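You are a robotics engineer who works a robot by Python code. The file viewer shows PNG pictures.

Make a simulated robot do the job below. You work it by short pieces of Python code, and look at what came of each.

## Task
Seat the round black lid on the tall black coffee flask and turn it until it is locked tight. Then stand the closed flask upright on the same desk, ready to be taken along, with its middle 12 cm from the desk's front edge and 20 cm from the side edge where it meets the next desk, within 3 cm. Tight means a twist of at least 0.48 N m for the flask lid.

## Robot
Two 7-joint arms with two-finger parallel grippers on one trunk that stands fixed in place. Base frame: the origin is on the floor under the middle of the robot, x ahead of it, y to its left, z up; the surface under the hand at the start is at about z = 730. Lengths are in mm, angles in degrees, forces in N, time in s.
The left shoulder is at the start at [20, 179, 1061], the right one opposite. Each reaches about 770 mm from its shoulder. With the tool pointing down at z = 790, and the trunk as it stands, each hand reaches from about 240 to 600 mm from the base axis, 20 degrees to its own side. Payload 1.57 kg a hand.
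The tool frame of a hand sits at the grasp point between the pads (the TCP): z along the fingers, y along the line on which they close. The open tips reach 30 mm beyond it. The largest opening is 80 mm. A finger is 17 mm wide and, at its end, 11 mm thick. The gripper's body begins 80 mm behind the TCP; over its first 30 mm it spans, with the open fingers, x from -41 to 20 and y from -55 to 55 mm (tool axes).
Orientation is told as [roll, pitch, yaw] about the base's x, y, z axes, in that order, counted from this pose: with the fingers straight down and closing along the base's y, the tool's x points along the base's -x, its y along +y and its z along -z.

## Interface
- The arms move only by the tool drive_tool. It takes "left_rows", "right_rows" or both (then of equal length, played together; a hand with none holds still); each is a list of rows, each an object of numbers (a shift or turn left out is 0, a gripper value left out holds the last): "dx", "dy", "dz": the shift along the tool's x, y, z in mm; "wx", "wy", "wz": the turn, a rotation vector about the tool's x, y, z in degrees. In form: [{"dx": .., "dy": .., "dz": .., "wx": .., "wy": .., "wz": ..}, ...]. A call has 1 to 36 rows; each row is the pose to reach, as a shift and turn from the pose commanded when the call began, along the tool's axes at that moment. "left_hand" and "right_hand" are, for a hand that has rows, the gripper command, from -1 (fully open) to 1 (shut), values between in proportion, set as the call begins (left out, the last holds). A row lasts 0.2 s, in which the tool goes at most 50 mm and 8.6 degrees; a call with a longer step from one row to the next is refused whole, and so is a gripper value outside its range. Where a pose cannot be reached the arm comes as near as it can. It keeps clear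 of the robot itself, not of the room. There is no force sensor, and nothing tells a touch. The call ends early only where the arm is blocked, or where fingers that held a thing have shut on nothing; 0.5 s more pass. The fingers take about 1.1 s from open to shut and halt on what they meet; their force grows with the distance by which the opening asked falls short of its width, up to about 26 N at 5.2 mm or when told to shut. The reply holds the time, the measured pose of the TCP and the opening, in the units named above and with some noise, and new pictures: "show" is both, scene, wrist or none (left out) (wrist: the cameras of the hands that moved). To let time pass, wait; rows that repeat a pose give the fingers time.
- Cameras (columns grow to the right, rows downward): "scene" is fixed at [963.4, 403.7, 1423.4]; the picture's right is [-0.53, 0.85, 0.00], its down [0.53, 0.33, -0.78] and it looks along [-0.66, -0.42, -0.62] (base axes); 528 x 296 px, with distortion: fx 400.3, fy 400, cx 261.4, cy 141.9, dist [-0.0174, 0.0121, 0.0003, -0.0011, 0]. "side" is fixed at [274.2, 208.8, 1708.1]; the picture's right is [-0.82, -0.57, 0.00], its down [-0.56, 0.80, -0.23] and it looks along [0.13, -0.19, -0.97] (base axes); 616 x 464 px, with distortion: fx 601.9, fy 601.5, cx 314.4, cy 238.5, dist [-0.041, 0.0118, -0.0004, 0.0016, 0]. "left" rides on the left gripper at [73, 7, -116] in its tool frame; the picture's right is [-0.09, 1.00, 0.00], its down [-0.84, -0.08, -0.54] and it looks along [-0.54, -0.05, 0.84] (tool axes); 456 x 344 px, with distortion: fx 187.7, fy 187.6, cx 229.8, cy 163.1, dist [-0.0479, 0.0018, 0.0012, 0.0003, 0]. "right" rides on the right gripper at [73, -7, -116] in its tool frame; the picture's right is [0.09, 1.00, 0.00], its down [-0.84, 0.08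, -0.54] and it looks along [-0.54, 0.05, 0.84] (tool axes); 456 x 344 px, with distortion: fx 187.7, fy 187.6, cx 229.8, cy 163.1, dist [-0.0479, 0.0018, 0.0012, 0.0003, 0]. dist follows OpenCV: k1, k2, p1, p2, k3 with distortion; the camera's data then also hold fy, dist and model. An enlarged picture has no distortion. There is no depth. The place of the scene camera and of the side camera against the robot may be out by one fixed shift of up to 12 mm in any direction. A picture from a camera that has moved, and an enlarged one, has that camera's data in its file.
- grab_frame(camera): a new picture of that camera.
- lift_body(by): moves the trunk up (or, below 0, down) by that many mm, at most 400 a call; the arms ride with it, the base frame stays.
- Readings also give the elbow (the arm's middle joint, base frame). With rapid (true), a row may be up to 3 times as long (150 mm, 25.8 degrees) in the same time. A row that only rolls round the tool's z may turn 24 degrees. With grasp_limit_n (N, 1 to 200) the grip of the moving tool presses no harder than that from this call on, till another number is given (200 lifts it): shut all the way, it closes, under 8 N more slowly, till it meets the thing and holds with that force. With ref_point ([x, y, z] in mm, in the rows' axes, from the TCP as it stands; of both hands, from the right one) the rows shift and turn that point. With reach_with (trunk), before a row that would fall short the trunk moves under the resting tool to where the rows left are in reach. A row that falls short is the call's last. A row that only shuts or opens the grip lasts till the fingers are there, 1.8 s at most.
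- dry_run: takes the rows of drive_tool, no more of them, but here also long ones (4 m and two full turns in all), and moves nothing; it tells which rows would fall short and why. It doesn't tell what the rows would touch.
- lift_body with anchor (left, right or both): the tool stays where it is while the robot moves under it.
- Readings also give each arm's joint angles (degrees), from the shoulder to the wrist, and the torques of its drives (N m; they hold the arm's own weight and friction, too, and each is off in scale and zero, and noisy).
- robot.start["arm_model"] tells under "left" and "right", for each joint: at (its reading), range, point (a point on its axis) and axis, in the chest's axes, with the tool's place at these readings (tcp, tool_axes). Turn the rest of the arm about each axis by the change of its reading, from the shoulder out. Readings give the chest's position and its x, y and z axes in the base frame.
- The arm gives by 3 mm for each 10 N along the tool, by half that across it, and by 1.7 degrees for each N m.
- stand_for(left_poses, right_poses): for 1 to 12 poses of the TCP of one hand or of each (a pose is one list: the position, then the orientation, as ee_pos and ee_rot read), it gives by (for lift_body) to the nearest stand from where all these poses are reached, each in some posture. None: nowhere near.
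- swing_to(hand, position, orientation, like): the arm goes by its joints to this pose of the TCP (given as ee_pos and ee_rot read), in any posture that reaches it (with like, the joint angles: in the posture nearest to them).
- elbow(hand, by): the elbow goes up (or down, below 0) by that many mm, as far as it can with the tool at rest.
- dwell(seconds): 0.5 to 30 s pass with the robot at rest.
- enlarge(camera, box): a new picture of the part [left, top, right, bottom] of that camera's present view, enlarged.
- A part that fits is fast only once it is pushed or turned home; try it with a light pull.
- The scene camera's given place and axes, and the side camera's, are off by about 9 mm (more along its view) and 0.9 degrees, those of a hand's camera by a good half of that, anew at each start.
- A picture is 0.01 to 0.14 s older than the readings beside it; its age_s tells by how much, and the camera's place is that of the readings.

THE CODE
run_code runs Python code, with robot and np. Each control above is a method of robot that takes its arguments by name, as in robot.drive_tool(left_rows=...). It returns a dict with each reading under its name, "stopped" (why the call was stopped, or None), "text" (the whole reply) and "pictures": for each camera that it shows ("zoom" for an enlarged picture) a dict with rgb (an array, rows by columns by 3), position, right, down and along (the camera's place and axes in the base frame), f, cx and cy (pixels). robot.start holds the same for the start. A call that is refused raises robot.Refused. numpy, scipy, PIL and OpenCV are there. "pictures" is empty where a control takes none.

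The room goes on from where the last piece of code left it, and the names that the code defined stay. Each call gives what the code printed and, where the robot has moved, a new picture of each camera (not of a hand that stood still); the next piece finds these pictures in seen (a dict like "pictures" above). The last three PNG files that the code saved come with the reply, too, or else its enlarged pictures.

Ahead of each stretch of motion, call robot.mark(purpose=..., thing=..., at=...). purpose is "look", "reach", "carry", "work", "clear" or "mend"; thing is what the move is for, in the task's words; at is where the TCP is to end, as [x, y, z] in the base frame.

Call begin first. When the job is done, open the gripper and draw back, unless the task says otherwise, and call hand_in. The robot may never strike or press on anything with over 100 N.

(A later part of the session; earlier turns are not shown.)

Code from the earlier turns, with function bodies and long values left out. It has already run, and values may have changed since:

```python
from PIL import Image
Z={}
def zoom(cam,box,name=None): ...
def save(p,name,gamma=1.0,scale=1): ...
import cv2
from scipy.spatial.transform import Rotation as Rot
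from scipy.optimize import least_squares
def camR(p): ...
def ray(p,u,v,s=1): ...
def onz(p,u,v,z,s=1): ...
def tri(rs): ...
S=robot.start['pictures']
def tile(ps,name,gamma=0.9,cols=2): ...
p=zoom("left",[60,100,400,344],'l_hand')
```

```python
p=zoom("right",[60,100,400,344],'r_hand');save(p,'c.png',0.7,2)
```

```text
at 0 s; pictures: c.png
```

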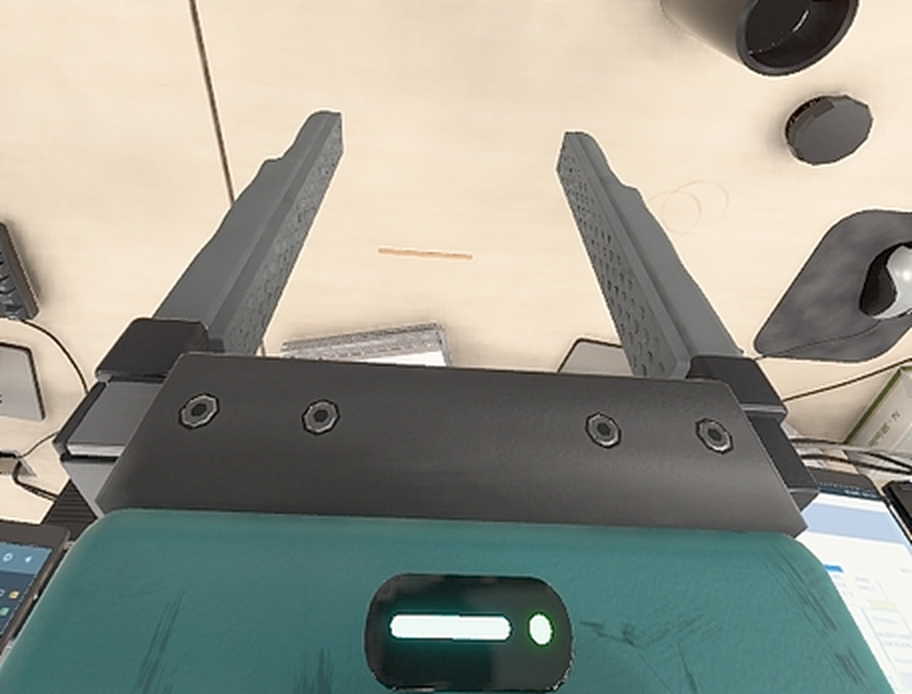

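```python
R0=np.diag([-1.,1,-1])
def rpy2R(r): return Rot.from_euler('xyz',r,degrees=True).as_matrix()@R0
def R2rpy(R): return Rot.from_matrix(R@R0).as_euler('xyz',degrees=True)
def orth(M):
    u,_,v=np.linalg.svd(M);return u@v
st=robot.start
MOUNT={}
for h in('left','right'):
    R=rpy2R(st[h+'_ee_rot']);t=np.array(st[h+'_ee_pos'])
    MOUNT[h]=(R.T@orth(camR(S[h])),R.T@(S[h]['position']-t)); print(h,MOUNT[h][0].T.round(4).tolist(),MOUNT[h][1])
for k in ['l_lid','l_fl','l_st','l_hand','r_lid','r_fl','r_hand']: print(k,Z[k]['position'],Z[k]['along'].tolist())
def toolpose(p,h):
    R=orth(camR(p))@MOUNT[h][0].T; return R,np.array(p['position'])-R@MOUNT[h][1]
CAM={'sc':'scene','sd':'side','l':'left','r':'right'}
def cname(k): return CAM[k.split('_')[0]]
class BA:
    def __init__(s): s.P={};s.prior={};s.obs=[]
    def par(s,n,v,sig):
        v=np.atleast_1d(np.array(v,float));s.P[n]=v.copy();s.prior[n]=(v.copy(),np.ones(len(v))*sig)
    def solve(s,verbose=True,free=None):
        names=free or list(s.P)
        def unpack(x):
            P=dict(s.P);i=0
            for n in names: P[n]=x[i:i+len(s.P[n])];i+=len(s.P[n])
            return P
        def f(x):
            P=unpack(x);P['_c']={}
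            return np.concatenate([np.ravel(o(P)) for _,o in s.obs]+[(P[n]-s.prior[n][0])/s.prior[n][1] for n in names])
        r=least_squares(f,np.concatenate([s.P[n] for n in names]),loss='soft_l1',f_scale=2.0,x_scale='jac',max_nfev=40)
        s.P=unpack(r.x); C=np.sqrt(np.diag(np.linalg.pinv(r.jac.T@r.jac))); s.sd=unpack(C)
        if verbose:
            for n in names: print(n,s.P[n],'+-',s.sd[n])
            print({n:round(float(np.sqrt(np.mean(np.square(o(s.P))))),1) for n,o in s.obs})
def campose(P,k):
    c=P.get('_c')
    if c is not None and k in c: return c[k]
    p=Z[k];d=P['cam_'+cname(k)]
    if 'Ro' not in p: p['Ro']=orth(camR(p))
    R=p['Ro']; r=(R@Rot.from_rotvec(np.radians(d[3:])).as_matrix(),np.array(p['position'])+R@d[:3])
    if c is not None: c[k]=r
    return r
def proj(P,k,X):
    R,o=campose(P,k);q=(np.atleast_2d(X)-o)@R;p=Z[k]
    return q[:,:2]/q[:,2:]*p['f']+[p['cx'],p['cy']]
def rays(P,k,uv):
    R,o=campose(P,k);p=Z[k];uv=np.atleast_2d(uv)
    d=np.c_[(uv-[p['cx'],p['cy']])/p['f'],np.ones(len(uv))]@R.T
    return o,d/np.linalg.norm(d,axis=1)[:,None]
def back(P,k,uv,z):
    o,d=rays(P,k,uv);return o+d*((z-o[2])/d[:,2])[:,None]
def U(uv,s=1,off=(0,0)): return (np.atleast_2d(np.array(uv,float))-off+0.5)/s-0.5
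ba=BA()
ba.par('cam_scene',np.zeros(6),np.array([9,9,12,.7,.7,.7]));ba.par('cam_side',np.zeros(6),np.array([9,9,12,.7,.7,.7]))
ba.par('cam_left',np.zeros(6),np.array([3,3,4,.4,.4,.4]));ba.par('cam_right',np.zeros(6),np.array([3,3,4,.4,.4,.4]))
def addpt(k,uv,fn,sig=1.5,name=None): ba.obs.append((name or k,lambda P:(proj(P,k,fn(P))-uv)/sig))
ba.par('desk',[730],4)
ba.par('st1',[720,-150],100);ba.par('st2',[720,-40],100);ba.par('ri1',[600,150],100);ba.par('ri2',[650,200],100);ba.par('co',[333,-315],100)
D=lambda n,dz=0:(lambda P:np.r_[P[n],P['desk'][0]+dz])
addpt('sc_st',U((130,64)),D('st1',1.5));addpt('sc_st',U((375,231)),D('st2',1.5),name='sc_st2')
addpt('sd_st',U((1045,65),off=(616,0)),D('st1',1.5));addpt('sd_st',U((787,382),off=(616,0)),D('st2',1.5),name='sd_st2')
addpt('r_st',U((90,627),off=(0,462)),D('st1',1.5));addpt('r_st',U((356,644),off=(0,462)),D('st2',1.5),name='r_st2')
addpt('l_st',U((768,643),off=(616,462)),D('st1',1.5))
addpt('sc_ri',U((266,250)),D('ri1'),2);addpt('sd_ri',U((1044,245),off=(616,0)),D('ri1'),2);addpt('r_ri',U((157,604),off=(0,462)),D('ri1'));addpt('l_ri',U((791,593),off=(616,462)),D('ri1'))
addpt('sd_ri',U((789,221),off=(616,0)),D('ri2'),3,'sd_ri2');addpt('r_ri',U((194,717),off=(0,462)),D('ri2'),3,'r_ri2');addpt('l_ri',U((892,688),off=(616,462)),D('ri2'),2,'l_ri2')
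addpt('sc_co',U((272,145)),D('co',-1),3);addpt('sd_co',U((909,247),off=(616,0)),D('co',-1),5);addpt('r_co',U((228,538),off=(0,462)),D('co',-1),3)
# fingers
ba.par('tip',[8.5,40,30],np.array([1,.7,1.5]))
def tipf(pose,sg,gap=80):
    R,t=pose;sg=np.array(sg,float)
    return lambda P:t+np.c_[sg[:,0]*P['tip'][0],sg[:,1]*(P['tip'][1]+(gap-80)/2),np.ones(len(sg))*P['tip'][2]]@R.T
addpt('l_f1',U([(274,103),(306,222)]),tipf(toolpose(Z['l_f1'],'left'),[(1,-1),(-1,-1)]),2)
addpt('l_f2',U([(597,105),(594,232)],off=(456,0)),tipf(toolpose(Z['l_f2'],'left'),[(1,1),(-1,1)]),np.array([[2,2],[3,10]]))
addpt('r_f1',U([(291,453),(296,578)],off=(0,347)),tipf(toolpose(Z['r_f1'],'right'),[(1,-1),(-1,-1)]),2)
addpt('r_f2',U([(625,450),(596,569)],off=(456,347)),tipf(toolpose(Z['r_f2'],'right'),[(1,1),(-1,1)]),2)
PR0=(rpy2R(st['right_ee_rot']),np.array(st['right_ee_pos']));PL0=(rpy2R(st['left_ee_rot']),np.array(st['left_ee_pos']))
addpt('sc_rf',U([(145,166),(179,144)]),tipf(PR0,[(-1,-1),(1,-1)]),4)
addpt('sd_rf',U([(1007,54),(1073,96)],off=(616,0)),tipf(PR0,[(-1,-1),(1,-1)]),5)
addpt('sc_lf',U([(86,616),(401,708)],off=(0,462)),tipf(PL0,[(-1,-1),(-1,1)]),4)
ba.par('screw',[20,17,32,-75],10)
def scf(pose):
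    R,t=pose
    return lambda P:t+np.array([[P['screw'][0],y,P['screw'][3]] for y in(-P['screw'][2],-P['screw'][1],P['screw'][1],P['screw'][2])])@R.T
addpt('l_hand',U([(129,469),(245,464),(541,450),(668,443)],2),scf(toolpose(Z['l_hand'],'left')),0.7)
addpt('r_hand',U([(199,411),(320,416),(603,429),(715,435)],2),scf(toolpose(Z['r_hand'],'right')),0.7)
# lid
LID={'sd_lid':(1.5,[[(483,116),(590,154),(660,244),(673,358),(627,470),(533,544),(417,565),(308,524),(238,432),(226,317),(274,208),(367,134)],[(493,94),(612,138),(689,237),(704,364),(654,486),(551,570),(420,591),(299,546),(222,444),(209,317),(262,197),(365,115)],[(626,143),(706,242),(721,371),(670,494),(567,578),(435,599)]]),
'sc_lid':(2,[[(509,86),(618,112),(705,183),(745,276),(728,372),(657,441),(546,463),(432,433),(346,361),(312,264),(333,170),(406,107)],[(506,81),(624,110),(719,187),(765,291),(746,397),(667,477),(545,502),(419,469),(325,387),(287,277),(312,174),(393,104)],[(742,436),(663,514),(542,540),(414,505),(317,421),(278,312)]]),
'r_lid':(2,[[(442,246),(355,296),(293,370),(274,444),(299,498),(532,231),(596,254)],[(418,222),(331,280),(263,360),(244,440),(274,499),(343,526),(529,208),(601,238),(626,305)],[(397,203),(304,262),(234,343),(213,421),(243,481),(495,187)]]),
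'l_lid':(2,[[(434,235),(524,248),(594,298),(624,371),(611,448),(556,505),(475,529),(390,517),(321,469),(290,397),(298,322),(352,262)],[(433,208),(531,222),(608,278),(641,361),(625,445),(565,508),(477,534),(387,520),(312,470),(273,391),(284,304),(342,238)],[(435,184),(534,199),(611,258),(344,214)]])}
ba.par('lid',[533,263,759,0],np.array([30,30,30,30]));ba.par('lidg',[32,35,3,11],10)
for k,(s,rings) in LID.items():
    for ri,pts in enumerate(rings):
        uv=U(pts,s);zz=759-[0,3,11][ri]
        X0=back(ba.P,k,U(rings[1],s),756)
        c=least_squares(lambda q:np.hypot(*(X0[:,:2]-q[:2]).T)-q[2],[533,263,33]).x
        X=back(ba.P,k,uv,zz);an=np.degrees(np.arctan2(X[:,1]-c[1],X[:,0]-c[0]))
        if ri==1: print(k,c,an%30)
        LID[k][1][ri]=pts
        idx=np.round((an-12)/30)
        def fn(P,idx=idx,ri=ri):
            L=P['lid'];g=P['lidg'];a=np.radians(idx*30+12+L[3]);r=[g[0],g[1],g[1]][ri];z=L[2]-[0,g[2],g[3]][ri]
            return np.c_[L[0]+r*np.cos(a),L[1]+r*np.sin(a),np.ones(len(a))*z]
        addpt(k,uv,fn,1.5,k+str(ri))
ba.solve()
```

```text
left [[-0.0905, 0.9959, 0.0022], [-0.8374, -0.0749, -0.5415], [-0.5391, -0.0509, 0.8407]] [  74.3     8.2  -115.42]
right [[0.0924, 0.9957, 0.0024], [-0.8361, 0.0789, -0.5429], [-0.5408, 0.0482, 0.8398]] [  73.79   -5.33 -115.71]
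l_lid [ 290.4  317.9 1212.5] [0.5406, -0.0494, -0.8399]
l_fl [ 290.4  317.9 1212.5] [0.5406, -0.0494, -0.8399]
l_st [ 290.4  317.9 1212.5] [0.5406, -0.0494, -0.8399]
l_hand [ 290.4  317.9 1212.5] [0.5406, -0.0494, -0.8399]
r_lid [ 380.6  -98.3 1132.2] [0.5409, 0.0487, -0.8397]
r_fl [ 380.6  -98.3 1132.2] [0.5409, 0.0487, -0.8397]
r_hand [ 380.6  -98.3 1132.2] [0.5409, 0.0487, -0.8397]
sd_lid [533.23 257.14  34.68] [29.98 29.76 29.69 29.73 29.88  0.25  0.03 29.68 29.35 29.62 29.78 29.99]
sc_lid [530.87 269.71  34.71] [ 0.    0.37  0.24  0.33  0.22 29.98 29.87  0.12  0.74  0.15 29.82 29.83]
r_lid [535.22 259.72  33.53] [2.95 0.14 0.7  1.19 1.23 1.08 0.11 0.56 0.11]
l_lid [534.54 262.68  34.22] [30.    0.25  0.61  0.24 29.62 29.39 29.26 29.94  0.36 29.93 29.02 29.69]
cam_scene [-1.82 -0.26  5.88 -0.24  0.14 -0.02] +- [2.53 2.52 1.82 0.17 0.17 0.1 ]
cam_side [-2.1   2.19  7.1  -0.52 -0.32 -0.29] +- [2.96 2.58 1.91 0.16 0.19 0.09]
cam_left [ 4.59 -1.66 -4.65  0.25  0.24 -0.01] +- [0.26 0.83 1.35 0.14 0.08 0.1 ]
cam_right [-0.83  0.34 -7.9   0.56  0.3   0.19] +- [0.23 0.86 1.33 0.16 0.08 0.07]
desk [728.56] +- [1.7]
st1 [ 731.88 -155.9 ] +- [1.1  0.83]
st2 [731.9  -45.43] +- [1.08 0.7 ]
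ri1 [622.06 160.24] +- [0.99 0.53]
ri2 [676.9  193.28] +- [1.25 0.82]
co [ 332.19 -309.54] +- [1.17 1.3 ]
tip [ 8.35 40.96 30.89] +- [0.11 0.22 1.32]
screw [ 20.33  18.42  33.54 -88.79] +- [1.04 0.3  0.53 1.56]
lid [531.26 269.48 757.75 -11.89] +- [0.9  0.45 1.53 0.11]
lidg [31.06 34.59  3.76 12.85] +- [0.09 0.08 0.2  0.26]
{'sc_st': 0.3, 'sc_st2': 0.5, 'sd_st': 0.2, 'sd_st2': 0.4, 'r_st': 0.1, 'r_st2': 0.3, 'l_st': 0.3, 'sc_ri': 0.2, 'sd_ri': 0.4, 'r_ri': 0.5, 'l_ri': 0.5, 'sd_ri2': 1.1, 'r_ri2': 1.3, 'l_ri2': 0.7, 'sc_co': 0.2, 'sd_co': 0.4, 'r_co': 0.2, 'l_f1': 0.3, 'l_f2': 0.2, 'r_f1': 0.2, 'r_f2': 0.4, 'sc_rf': 0.4, 'sd_rf': 0.2, 'sc_lf': 0.6, 'l_hand': 0.3, 'r_hand': 0.5, 'sd_lid0': 0.3, 'sd_lid1': 0.4, 'sd_lid2': 0.8, 'sc_lid0': 0.4, 'sc_lid1': 0.3, 'sc_lid2': 0.6, 'r_lid0': 0.7, 'r_lid1': 0.9, 'r_lid2': 0.8, 'l_lid0': 0.4, 'l_lid1': 0.4, 'l_lid2': 0.4}
at 0 s; pictures: none, as the robot has not moved
```

```python
from scipy.ndimage import map_coordinates,gaussian_filter
def circ(c,r,z,n=72,a0=0,a1=360):
    a=np.radians(np.linspace(a0,a1,n,endpoint=False));return np.c_[c[0]+r*np.cos(a),c[1]+r*np.sin(a),np.ones(n)*z]
def overlay(k,curves,name=None,s=2,gamma=0.55):
    a=(255*(Z[k]['rgb']/255.)**gamma).astype(np.uint8);a=cv2.resize(a,None,fx=s,fy=s,interpolation=cv2.INTER_CUBIC)
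    cols=[(255,0,0),(0,255,0),(0,120,255),(255,255,0),(255,0,255),(0,255,255)]
    for i,X in enumerate(curves):
        for u in (proj(ba.P,k,X)+0.5)*s-0.5: 
            if np.all(np.abs(u)<5000): cv2.circle(a,(int(round(u[0])),int(round(u[1]))),1,cols[i%6],-1)
    if name: Image.fromarray(a).save(name)
    return {'rgb':a}
RIM={'sd_fl':(1.5,[(464,83),(689,297),(464,523),(239,303)],[(464,489),(652,300)]),
'sc_fl':(2,[(497,34),(640,133),(497,228),(355,128)],[(497,48),(617,130),(497,211),(378,128)]),
'l_fl':(2,[(198,400),(330,279),(558,480),(425,604)],[(228,405),(335,307),(530,480),(420,579)]),
'r_fl':(2,[(347,475),(662,167),(805,300),(490,611)],[(382,470),(645,207),(768,320),(500,581)])}
ba.par('fl',[420,110,855],30);ba.par('flg',[35,29,1],np.array([10,10,3]))
def circres(P,k,uv,c,r,z):
    Q=proj(P,k,circ(c,r,z,360));T=np.roll(Q,-1,0)-np.roll(Q,1,0);T/=np.linalg.norm(T,axis=1)[:,None]
    i=np.argmin(((uv[:,None]-Q[None])**2).sum(2),1);d=uv-Q[i]
    return d[:,0]*T[i,1]-d[:,1]*T[i,0]
for k,(s,o,i) in RIM.items():
    ba.obs.append((k+'o',lambda P,k=k,uv=U(o,s):circres(P,k,uv,P['fl'],P['flg'][0],P['fl'][2])/0.8))
    ba.obs.append((k+'i',lambda P,k=k,uv=U(i,s):circres(P,k,uv,P['fl'],P['flg'][1],P['fl'][2]-P['flg'][2])/0.8))
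ba.solve()
F=ba.P['fl'];g=ba.P['flg']
cv=[circ(F,g[0],F[2]),circ(F,g[1],F[2]-g[2]),circ(F,g[0],ba.P['desk'][0]),circ(F,g[0],790)]
tile([overlay(k,cv,s=1) for k in RIM],'a.png',1)
overlay('sc_fl',cv,'b.png')
for i in range(3):
    r=robot.grab_frame(camera='left');print({k:v for k,v in r.items() if k not in('pictures',)},r['pictures']['left']['position'])
```

```text
cam_scene [-1.7   0.01  6.   -0.21  0.13 -0.07] +- [2.34 2.33 1.65 0.16 0.16 0.08]
cam_side [-0.5   0.57  7.46 -0.61 -0.42 -0.34] +- [2.05 1.43 1.76 0.1  0.15 0.08]
cam_left [ 4.61 -1.72 -4.32  0.25  0.24 -0.06] +- [0.24 0.81 1.25 0.13 0.07 0.07]
cam_right [-0.98  0.19 -7.67  0.52  0.36  0.16] +- [0.18 0.83 1.24 0.15 0.06 0.07]
desk [728.88] +- [1.62]
st1 [ 731.96 -155.27] +- [0.92 0.65]
st2 [731.92 -44.93] +- [0.94 0.59]
ri1 [621.98 160.47] +- [0.91 0.48]
ri2 [676.8  193.56] +- [1.16 0.76]
co [ 332.77 -309.05] +- [1.03 1.12]
tip [ 8.34 40.89 30.86] +- [0.11 0.19 1.31]
screw [ 19.98  18.5   33.7  -88.37] +- [0.95 0.29 0.51 1.47]
lid [531.12 269.53 758.12 -11.84] +- [0.84 0.41 1.49 0.1 ]
lidg [31.05 34.58  3.75 12.83] +- [0.08 0.08 0.2  0.26]
fl [420.9  111.92 853.73] +- [0.51 0.28 1.4 ]
flg [34.86 29.32 -0.04] +- [0.08 0.09 0.27]
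{'sc_st': 0.2, 'sc_st2': 0.5, 'sd_st': 0.3, 'sd_st2': 0.4, 'r_st': 0.1, 'r_st2': 0.3, 'l_st': 0.4, 'sc_ri': 0.3, 'sd_ri': 0.4, 'r_ri': 0.5, 'l_ri': 0.5, 'sd_ri2': 1.1, 'r_ri2': 1.3, 'l_ri2': 0.6, 'sc_co': 0.1, 'sd_co': 0.4, 'r_co': 0.2, 'l_f1': 0.4, 'l_f2': 0.3, 'r_f1': 0.3, 'r_f2': 0.5, 'sc_rf': 0.4, 'sd_rf': 0.3, 'sc_lf': 0.5, 'l_hand': 0.4, 'r_hand': 0.5, 'sd_lid0': 0.3, 'sd_lid1': 0.4, 'sd_lid2': 0.8, 'sc_lid0': 0.4, 'sc_lid1': 0.3, 'sc_lid2': 0.6, 'r_lid0': 0.7, 'r_lid1': 0.9, 'r_lid2': 0.7, 'l_lid0': 0.4, 'l_lid1': 0.4, 'l_lid2': 0.4, 'sd_flo': 0.5, 'sd_fli': 0.6, 'sc_flo': 0.3, 'sc_fli': 0.1, 'l_flo': 0.3, 'l_fli': 0.5, 'r_flo': 0.3, 'r_fli': 0.3}
a.png 616 462
{'stopped': None, 'text': 'taken', 'taken': ''} [ 290.4  317.9 1212.5]
{'stopped': None, 'text': 'taken', 'taken': ''} [ 290.4  317.9 1212.5]
{'stopped': None, 'text': 'taken', 'taken': ''} [ 290.4  317.9 1212.5]
at 0 s; pictures: a.png, b.png
```

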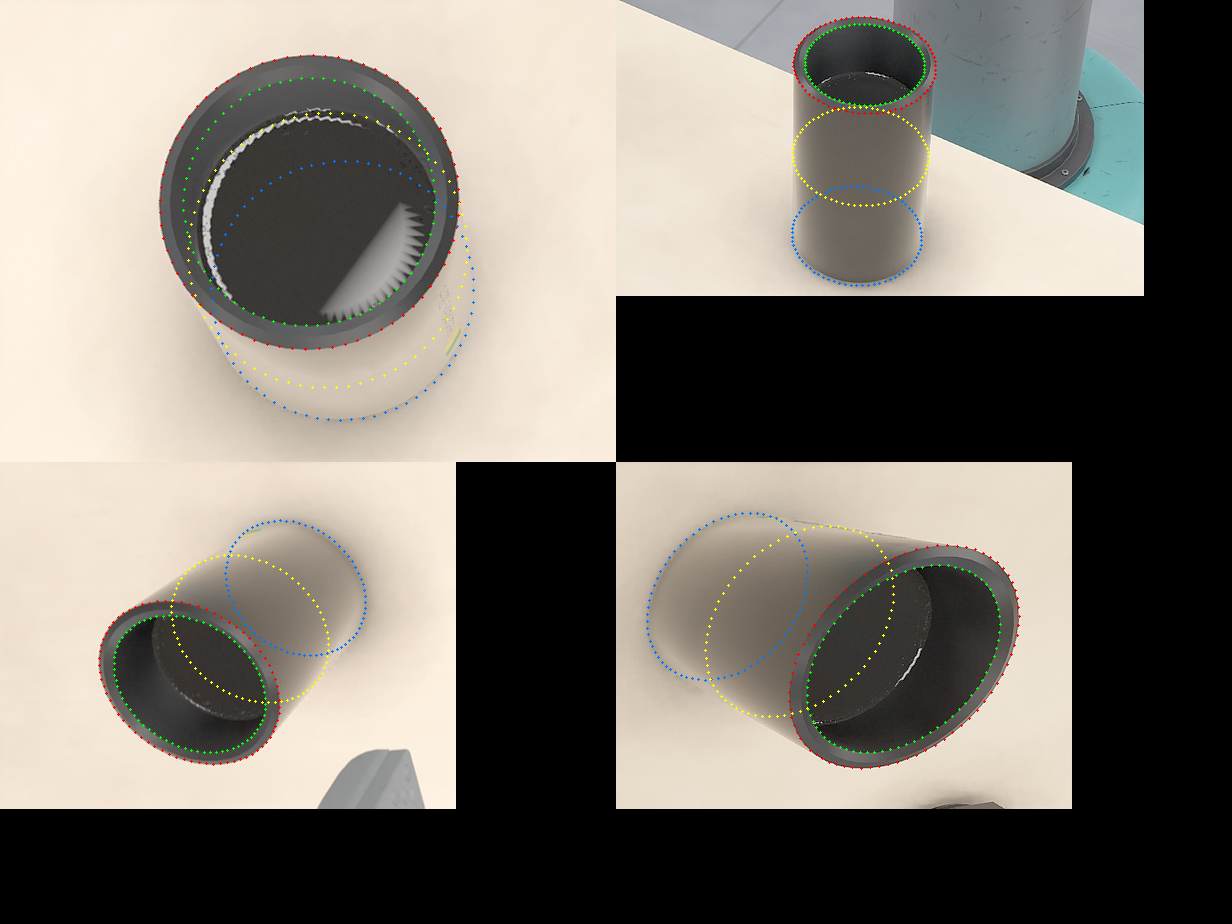

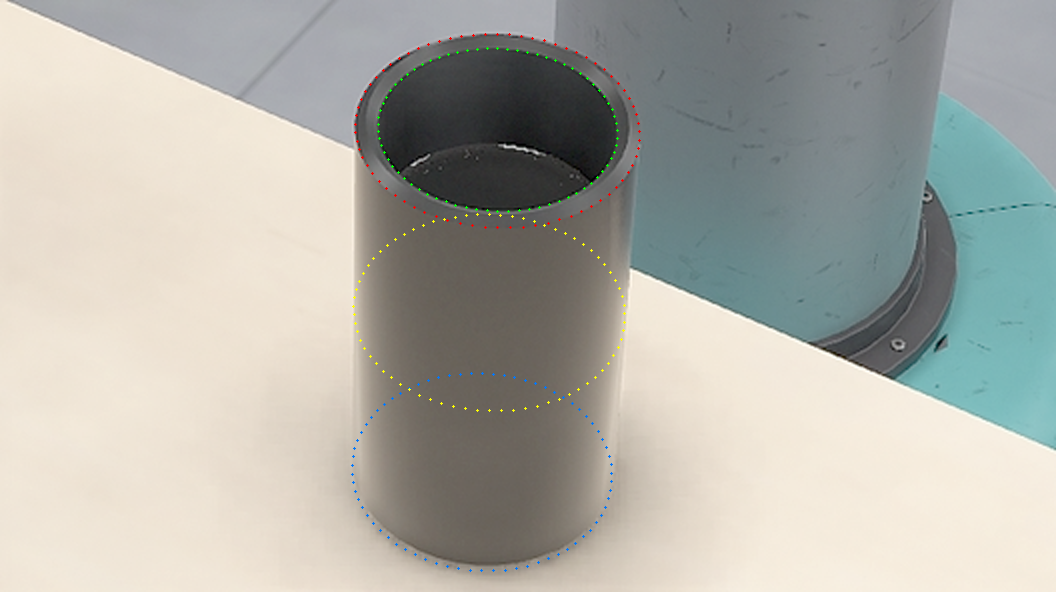

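```python
from scipy.spatial.transform import Slerp
from scipy.interpolate import PchipInterpolator
AM=st['arm_model']
def fk(h,q,chest=np.array([0,0,1061.])):
    m=AM[h];R=np.eye(3);t=np.zeros(3);pts=[]
    for i in range(7):
        p=np.array(m['point'][i]);a=np.array(m['axis'][i]);pts.append(R@p+t+chest)
        Ri=Rot.from_rotvec(a/np.linalg.norm(a)*np.radians(q[i]-m['at'][i])).as_matrix()
        t=t+R@(p-Ri@p);R=R@Ri
    return R@np.array(m['tool_axes']).T,R@np.array(m['tcp'])+t+chest,np.array(pts)
def ik(h,R,p,q0,w=0.02):
    rg=np.array(AM[h]['range'])
    def f(q):
        Rq,pq,_=fk(h,q);return np.r_[pq-p,3*np.degrees(Rot.from_matrix(R.T@Rq).as_rotvec()),w*(q-q0)]
    r=least_squares(f,np.clip(q0,rg[:,0]+1,rg[:,1]-1),bounds=(rg[:,0],rg[:,1]));return r.x,np.abs(r.fun[:6]).max()
CMD={'left':(rpy2R([0,0,0]),np.array(st['left_ee_pos'])),'right':(rpy2R([0,0,0]),np.array(st['right_ee_pos']))}
def torows(h,poses,base=None):
    Rc,pc=base or CMD[h];rows=[]
    for R,p in poses:
        d=Rc.T@(p-pc);w=np.degrees(Rot.from_matrix(Rc.T@R).as_rotvec())
        rows.append(dict(zip(('dx','dy','dz','wx','wy','wz'),[round(float(x),3) for x in np.r_[d,w]])))
    return rows
def ease(n,a=0.25):
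    t=np.linspace(0,1,2001);v=np.minimum(1,np.minimum(t,1-t)/a);s=np.cumsum(v);s=(s-s[0])/(s[-1]-s[0])
    return np.interp(np.arange(1,n+1)/n,t,s)
def bez(P,s):
    P=[np.array(p,float) for p in P]
    while len(P)>1: P=[(1-s)*a+s*b for a,b in zip(P[:-1],P[1:])]
    return P[0]
def path(h,ctrl,R1,n,rspan=(0,1),base=None,a=0.25):
    Rc,pc=base or CMD[h];sl=Slerp([0,1],Rot.from_matrix([Rc,R1]))
    return [(sl(np.clip((s-rspan[0])/(rspan[1]-rspan[0]),0,1)).as_matrix(),bez([pc]+list(ctrl),s)) for s in ease(n,a)]
def steps(h,poses,base=None):
    ps=[base or CMD[h]]+poses
    return max(np.linalg.norm(a[1]-b[1]) for a,b in zip(ps,ps[1:])),max(np.degrees(Rot.from_matrix(a[0].T@b[0]).magnitude()) for a,b in zip(ps,ps[1:]))
def side(az,tilt,up):
    R=rpy2R([0,-(90-tilt),az])
    return R@Rot.from_euler('z',180,degrees=True).as_matrix() if up else R
def sim(h,poses,q):
    q=np.array(q,float);e=0
    for R,p in poses: q,ee=ik(h,R,p,q);e=max(e,ee)
    return q,e
for az in(45,60,75):
  for up in(0,1):
    R=side(az,15,up);g=np.array([421,112,792.]);pre=g-90*R[:,2]
    ps=path('right',[pre],R,15)+[(R,g)]
    q,e=sim('right',ps,st['right_joint angles'])
    print(az,up,np.degrees(Rot.from_matrix(CMD['right'][0].T@R).magnitude()).round(),q.round(),round(e,1),fk('right',q)[2][[3,5]].round().tolist())
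    print(robot.dry_run(right_rows=torows('right',ps))['text'])
```

```text
45 0 86.0 [  15.   16.  -46.  110. -164.   34. -172.] 7.4 [[113.0, -238.0, 790.0], [286.0, -39.0, 848.0]]
right hand would fall short: row 11, 13, 14, 15, 16 (row 11: joint 5 at its end (1 is at the shoulder); short by 8.0 mm and 2.0 degrees; another posture of the arm reaches the last pose; with reach_with the robot looks for a place from which the rows are in reach)
45 1 145.0 [   8.    8.  -39.  110. -164.   36.   -4.] 0.0 [[82.0, -204.0, 776.0], [278.0, -31.0, 846.0]]
every row is in reach
60 0 93.0 [  43.   31.  -75.  105. -164.   16. -146.] 0.0 [[203.0, -306.0, 872.0], [320.0, -64.0, 846.0]]
every row is in reach
60 1 133.0 [  25.   24.  -53.  105. -135.   26.  -10.] 0.0 [[154.0, -275.0, 819.0], [320.0, -64.0, 846.0]]
every row is in reach
75 0 102.0 [  74.   29. -112.   95. -118.  -13. -171.] 0.1 [[274.0, -300.0, 979.0], [369.0, -84.0, 846.0]]
every row is in reach
75 1 122.0 [ 44.  30. -70.  95. -78.  20. -54.] 0.0 [[212.0, -302.0, 877.0], [369.0, -84.0, 846.0]]
every row is in reach
at 0 s; pictures: scene, side
```

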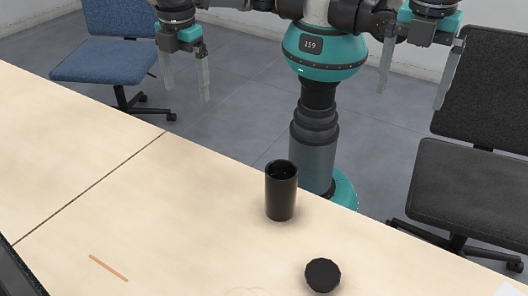

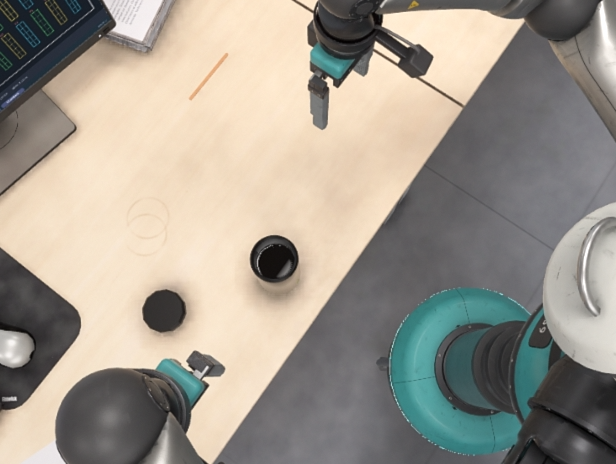

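```python
for az,az2 in((70,45),(70,55),(70,70),(65,50)):
    R=side(az,15,1);g=np.array([421,112,800.]);pre=g-100*R[:,2]
    R2=side(az2,15,1);g2=np.array([453,-109,800.])
    ps=path('right',[pre],R,12)+[(R,g)]
    q,e=sim('right',ps,st['right_joint angles']);print(q.round())
    ps+=path('right',[g+[0,0,40],g2+[0,0,40],g2],R2,10,base=(R,g))
    q,e=sim('right',ps,st['right_joint angles']);print(q.round())
    ps+=[(R2,g2-100*R2[:,2])]
    q,e=sim('right',ps,st['right_joint angles'])
    print(az,az2,q.round(),round(e,1),fk('right',q)[2][[3,5]].round().tolist())
    print(robot.dry_run(right_rows=torows('right',ps))['text'])
for yaw in(75,105,135,165):
    R=rpy2R([0,0,yaw]);L=np.array([531,269.5,777.]);Fp=np.array([421,112,890.])
    ps=path('left',[L+[0,0,200],L],R,10)
    q,e=sim('left',ps,st['left_joint angles']);print(yaw,q.round(),round(e,1))
    ps+=[(R,L+[0,0,150]),(R,Fp+[0,0,40]),(R,Fp)]
    q,e=sim('left',ps,st['left_joint angles']);print(yaw,q.round(),round(e,1),fk('left',q)[2][[3,5]].round().tolist())
    ps+=[(rpy2R([0,0,yaw-20*i]),Fp) for i in range(1,19)]
    print(robot.dry_run(left_rows=torows('left',ps))['text'])
```

```text
[  42.   31.  -69.  100. -102.   18.  -30.]
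[  21.   58.  -48.  111. -110.    7.  -17.]
70 45 [-20.  56.   0. 123. -79.  24. -52.] 0.0 [[-9.0, -421.0, 898.0], [241.0, -321.0, 880.0]]
every row is in reach
[  42.   31.  -69.  100. -102.   18.  -30.]
[ 18.  53. -37. 104. -66.  24. -65.]
70 55 [ -9.  62.  -8. 111. -52.  33. -76.] 0.0 [[26.0, -435.0, 919.0], [281.0, -354.0, 880.0]]
every row is in reach
[  42.   31.  -69.  100. -102.   18.  -30.]
[ 26.  49. -37.  90. -54.  47. -80.]
70 70 [ 16.  61. -26.  91. -42.  56. -87.] 0.0 [[86.0, -428.0, 922.0], [351.0, -390.0, 880.0]]
every row is in reach
[  33.   28.  -59.  103. -122.   23.  -16.]
[ 17.  54. -39. 108. -78.  17. -52.]
65 50 [-15.  59.  -3. 117. -63.  28. -66.] 0.0 [[8.0, -429.0, 909.0], [261.0, -338.0, 880.0]]
every row is in reach
75 [-66. 147.  28.  75. 128. -47.  93.] 22.4
75 [-63. 147.  61.  99. 111. -74. 132.] 22.4 [[257.0, 317.0, 1164.0], [421.0, 112.0, 1100.0]]
left hand would fall short: row 7, 8, 9, 10, 11, 26, 27, 28, 29 (row 7: joint 1, 2 at its end (1 is at the shoulder); short by 5.0 mm and 1.0 degrees; another posture of the arm reaches the last pose; with reach_with the robot looks for a place from which the rows are in reach)
105 [-66. 147.  28.  75. 128. -47. 123.] 20.0
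105 [-63. 147.  61.  99. 111. -74. 162.] 20.0 [[257.0, 317.0, 1164.0], [421.0, 112.0, 1100.0]]
left hand would fall short: row 7, 8, 9, 10, 11, 28, 29, 30, 31 (row 7: joint 1, 2 at its end (1 is at the shoulder); short by 5.0 mm and 1.0 degrees; another posture of the arm reaches the last pose; with reach_with the robot looks for a place from which the rows are in reach)
135 [-66. 147.  28.  75. 128. -47. 153.] 19.7
135 [-55. 147.  47.  96. 127. -64. 172.] 21.7 [[241.0, 321.0, 1191.0], [433.0, 154.0, 1100.0]]
left hand would fall short: row 7, 8, 9, 10, 11, 12, 13, 14, 29, 30, 31 (row 7: joint 1, 2 at its end (1 is at the shoulder); short by 7.0 mm and 2.0 degrees; another posture of the arm reaches the last pose; with reach_with the robot looks for a place from which the rows are in reach)
165 [-66. 147.  26.  72. 138. -46. 172.] 24.0
165 [-45. 147.  26. 100. 152. -47. 172.] 60.1 [[216.0, 327.0, 1220.0], [422.0, 217.0, 1085.0]]
left hand would fall short: row 7, 8, 9, 10, 11, 12, 13, 14, 15, 16, 31 (row 7: joint 1, 2 at its end (1 is at the shoulder); short by 7.0 mm and 3.0 degrees; another posture of the arm reaches the last pose; with reach_with the robot looks for a place from which the rows are in reach)
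at 0 s; pictures: scene, side
```

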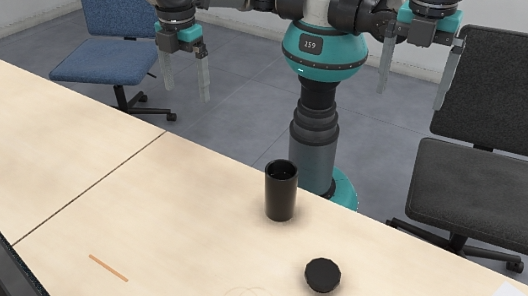

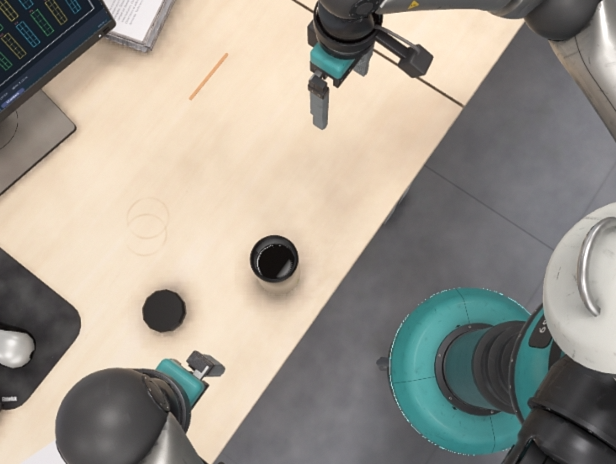

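```python
def best(h,R,p,q0,dz):
    rg=np.array(AM[h]['range']);p=p-[0,0,dz]
    def f(q):
        Rq,pq,_=fk(h,q);m=np.minimum(q-rg[:,0],rg[:,1]-q)[:6]
        return np.r_[5*(pq-p),15*np.degrees(Rot.from_matrix(R.T@Rq).as_rotvec()),0.2*np.maximum(0,20-m),0.005*(q-q0)]
    r=least_squares(f,q0);return r.x,np.abs(r.fun[:6]).max()
L=np.array([531,269.5,777.]);Fp=np.array([421,112,886.])
for dz in(0,-40,-60,-80,-100):
    q=np.array(st['left_joint angles'])
    for nm,p in(('lid',L),('mid',(L+Fp)/2*[1,1,0]+[0,0,900]),('over',Fp+[0,0,45]),('fl',Fp)):
        q,e=best('left',rpy2R([0,0,105]),p,q,dz);print(dz,nm,q.round(),round(e,1),(fk('left',q)[2][3]+[0,0,dz]).round())
print()
for q0 in([100,30,-70,60,-90,70,0],[100,30,70,60,90,-70,0],[100,30,-70,60,90,-70,0],[100,30,70,60,-90,70,0]):
    q=np.array(q0,float)
    for nm,p in(('abv',L+[0,0,120]),('lid',L),('fl',Fp)):
        q,e=best('left',rpy2R([0,0,105]),p,q,0);print(nm,q.round(),round(e,1),(fk('left',q)[2][3]).round())
        if nm=='abv': print([fk('left',np.array(st['left_joint angles'])*(1-s)+s*q)[1].round().tolist() for s in(.2,.4,.6,.8)])
```

```text
0 lid [-77. 153.  37.  54. 131. -62. 116.] 0.1 [ 286.  296. 1098.]
0 mid [-60. 146.  50.  82. 119. -73. 141.] 0.0 [ 249.  323. 1174.]
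0 over [-57. 148.  59.  97. 117. -76. 159.] 0.0 [ 246.  312. 1192.]
0 fl [-60. 149.  55.  99. 114. -69. 160.] 0.0 [ 254.  308. 1179.]
-40 lid [-73. 151.  39.  57. 129. -66. 117.] 0.1 [ 279.  303. 1079.]
-40 mid [-57. 146.  54.  80. 119. -80. 140.] 0.0 [ 243.  324. 1144.]
-40 over [-55. 148.  64.  94. 119. -83. 158.] 0.0 [ 240.  312. 1161.]
-40 fl [-57. 148.  59.  97. 117. -76. 159.] 0.0 [ 247.  311. 1150.]
-60 lid [-71. 151.  40.  57. 128. -69. 118.] 0.1 [ 275.  305. 1068.]
-60 mid [-57. 146.  56.  79. 119. -83. 140.] 0.0 [ 241.  323. 1128.]
-60 over [-54. 148.  66.  92. 120. -86. 158.] 0.0 [ 238.  311. 1145.]
-60 fl [-56. 148.  61.  96. 118. -79. 159.] 0.0 [ 243.  312. 1135.]
-80 lid [-69. 150.  41.  57. 128. -71. 118.] 0.1 [ 272.  307. 1056.]
-80 mid [-56. 146.  58.  77. 120. -87. 139.] 0.0 [ 239.  322. 1112.]
-80 over [-53. 148.  68.  90. 121. -90. 157.] 0.0 [ 236.  309. 1129.]
-80 fl [-55. 148.  63.  94. 119. -82. 158.] 0.0 [ 241.  312. 1120.]
-100 lid [-67. 150.  43.  57. 127. -74. 118.] 0.1 [ 269.  308. 1043.]
-100 mid [-55. 147.  60.  75. 120. -90. 139.] 0.0 [ 238.  319. 1096.]
-100 over [-53. 149.  70.  87. 121. -93. 156.] 0.0 [ 235.  307. 1113.]
-100 fl [-54. 148.  65.  93. 120. -85. 158.] 0.0 [ 238.  311. 1104.]

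abv [ 95.  37. -90.  56. -89.  95. -56.] 0.0 [ 269.  331. 1083.]
[[430.0, 583.0, 1138.0], [458.0, 683.0, 1132.0], [565.0, 514.0, 1069.0], [579.0, 262.0, 946.0]]
lid [ 83.  36. -92.  54. -91.  81. -56.] 0.0 [ 270.  327. 1028.]
fl [ 95.  37. -89.  99. -86.  93. -14.] 0.0 [ 268.  334. 1081.]
abv [ 95.  37. -89.  56.  91. -95. 124.] 0.0 [ 269.  331. 1082.]
[[324.0, 458.0, 1061.0], [318.0, 498.0, 950.0], [376.0, 438.0, 856.0], [457.0, 340.0, 836.0]]
lid [ 82.  36. -91.  54.  88. -82. 124.] 0.0 [ 270.  327. 1027.]
fl [ 94.  38. -89.  99.  94. -93. 166.] 0.0 [ 268.  334. 1079.]
abv [ 95.  37. -90.  56.  91. -95. 124.] 0.0 [ 269.  331. 1083.]
[[324.0, 458.0, 1061.0], [318.0, 498.0, 950.0], [376.0, 437.0, 855.0], [457.0, 339.0, 835.0]]
lid [ 83.  36. -92.  54.  89. -81. 124.] 0.0 [ 270.  327. 1027.]
fl [ 94.  38. -89.  99.  94. -93. 166.] 0.0 [ 267.  334. 1081.]
abv [ 112.  -11.  129.   56. -128.  -76.   72.] 0.0 [ 295.  145. 1153.]
[[325.0, 539.0, 1289.0], [135.0, 777.0, 1201.0], [192.0, 769.0, 865.0], [420.0, 506.0, 757.0]]
lid [  98.  -10.  129.   54. -121.  -66.   71.] 0.0 [ 310.  148. 1084.]
fl [ 135.  -40.  151.   99. -123.  -62.   73.] 0.1 [ 201.    3. 1209.]
at 0 s; pictures: none, as the robot has not moved
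```

```python
LOG=[]
def show(r,hs=('left','right')):
    print('t',r['time_s'],'stopped',r['stopped'],'chest',r['chest position'])
    for h in hs: print(h,r[h+'_ee_pos'],r[h+'_ee_rot'],'gap',r[h+'_finger_gap'],'\n  q',r[h+'_joint angles'],'\n  tau',r[h+'_joint torques'],'elbow',r[h+'_elbow'],'\n  cmd',CMD[h][1],R2rpy(CMD[h][0]))
def move(h,poses,grip=None,quiet=False,**kw):
    a={h+'_rows':torows(h,poses)}
    if grip is not None:a[h+'_hand']=grip
    r=robot.drive_tool(**a,**kw);CMD[h]=poses[-1];LOG.append(r)
    if r['stopped']: print('STOPPED',r['text'])
    if not quiet: show(r,(h,))
    return r
RG=side(70,15,1);G=np.array([420.9,111.9,800.]);az=RG[:,2]
pre=G-85*az
ps=path('right',[np.array([440,-80,930.]),pre-70*az,pre],RG,21,a=0.2)
print(steps('right',ps),robot.dry_run(right_rows=torows('right',ps))['text'])
q=np.array(st['right_joint angles'])
for R,p in ps[::3]:
    q,e=ik('right',R,p,q);print(p.round(),(p+30*R[:,2]).round(),(p+R@[85,0,-130]).round(),q.round())
robot.mark(purpose="reach",thing="tall black coffee flask",at=G.tolist())
r=move('right',ps,grip=-1)
print(r['text'])
```

```text
(np.float64(16.93361886908051), np.float64(7.491896074729545)) every row is in reach
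[ 454.  -93. 1015.] [454. -92. 985.] [ 370.  -93. 1145.] [ 100.   25.  -72.   77.  -85.  113. -125.]
[448. -87. 987.] [445. -83. 957.] [ 375.  -91. 1124.] [  95.   28.  -70.   79.  -81.  108. -115.]
[431. -72. 942.] [427. -61. 915.] [ 378.  -90. 1087.] [ 84.  35. -67.  86. -74.  97. -99.]
[412. -52. 900.] [408. -33. 877.] [ 374.  -88. 1046.] [ 73.  43. -65.  95. -70.  80. -86.]
[397. -26. 864.] [395.  -2. 846.] [ 366.  -85. 1005.] [ 60.  48. -64. 104. -69.  60. -75.]
[388.   3. 837.] [392.  30. 825.] [359. -77. 967.] [ 49.  51. -65. 110. -71.  37. -63.]
[391.  29. 824.] [400.  57. 815.] [357. -65. 942.] [ 44.  49. -69. 113. -81.  18. -47.]
t 4.7 stopped None chest [-0.2, -0.4, 1060.4]
right [391.8, 36.4, 822.7] [0.4, 75.1, -109.9] gap 79.8 
  q [45.5, 48.5, -73.7, 113.6, -86.2, 12.1, -38.5] 
  tau [10.3, 1.93, 4.83, 2.36, 0.3, -0.45, 0.19] elbow [177.5, -381.3, 917.2] 
  cmd [392.82  34.75 822.  ] [   0.   75. -110.]
time_s: 4.7
left_ee_pos: [364.9, 309.9, 1097.3]
left_ee_rot: [0.1, -0.1, 0.0]
left_finger_gap: 80.0
left_joint angles: [-17.4, 134.4, 30.1, 87.8, 131.9, -96.2, 19.0]
left_joint torques: [6.48, 7.14, 4.22, -2.59, -0.03, 0.03, -0.01]
left_elbow: [104.9, 377.1, 1256.4]
right_ee_pos: [391.8, 36.4, 822.7]
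right_ee_rot: [0.4, 75.1, -109.9]
right_finger_gap: 79.8
right_joint angles: [45.5, 48.5, -73.7, 113.6, -86.2, 12.1, -38.5]
right_joint torques: [10.3, 1.93, 4.83, 2.36, 0.3, -0.45, 0.19]
right_elbow: [177.5, -381.3, 917.2]
right joints allow a turn about the tool's z of: [360.0, -130.0]
trunk travel left (down, up): [-114.0, 456.0]
chest position: [-0.2, -0.4, 1060.4]
chest axes: [[1.0, 0.0, 0.0], [0.0, 1.0, 0.0], [0.0, 0.0, 1.0]]
at 5 s; pictures: scene, right, side
```

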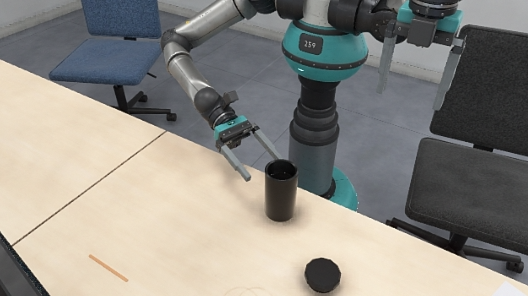

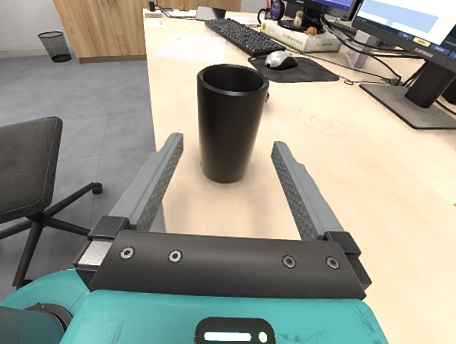

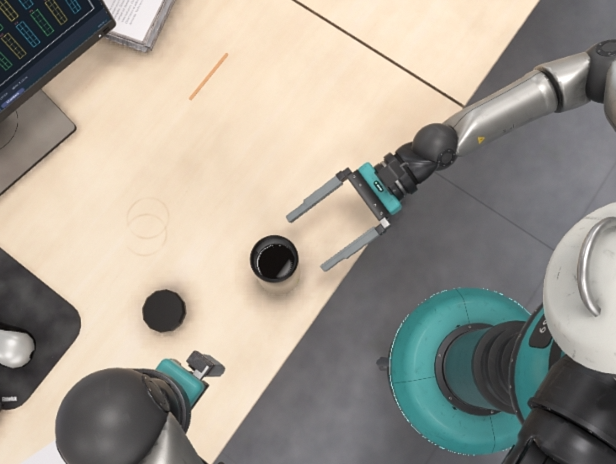

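```python
R=rpy2R(r['right_ee_rot']);t=np.array(r['right_ee_pos']);p=seen['right']
print((R.T@orth(camR(p))).T.round(4).tolist(),R.T@(p['position']-t))
print(fk('right',r['right_joint angles'])[1],fk('right',st['right_joint angles'])[1])
PR1=(R,t)
zoom('right',[150,55,320,190],'r_fl2');zoom('side',[270,190,390,280],'sd_rf2');zoom('scene',[205,120,325,187],'sc_rf2')
cv=[circ(F,g_[0],F[2]) for g_ in [ba.P['flg']]]+[circ(F,ba.P['flg'][1],F[2]),circ(F,ba.P['flg'][0],ba.P['desk'][0]),tipf(PR1,[(1,1),(1,-1),(-1,1),(-1,-1)])(ba.P)]
overlay('r_fl2',cv,'a.png');overlay('sd_rf2',cv,'b.png');overlay('sc_rf2',cv,'c.png');
```

```text
[[0.0944, 0.9955, 0.0041], [-0.8364, 0.0815, -0.542], [-0.5399, 0.0478, 0.8404]] [  73.71   -5.9  -116.6 ]
[391.45  36.43 822.93] [ 453.12  -92.19 1017.29]
at 5 s; pictures: a.png, b.png, c.png
```

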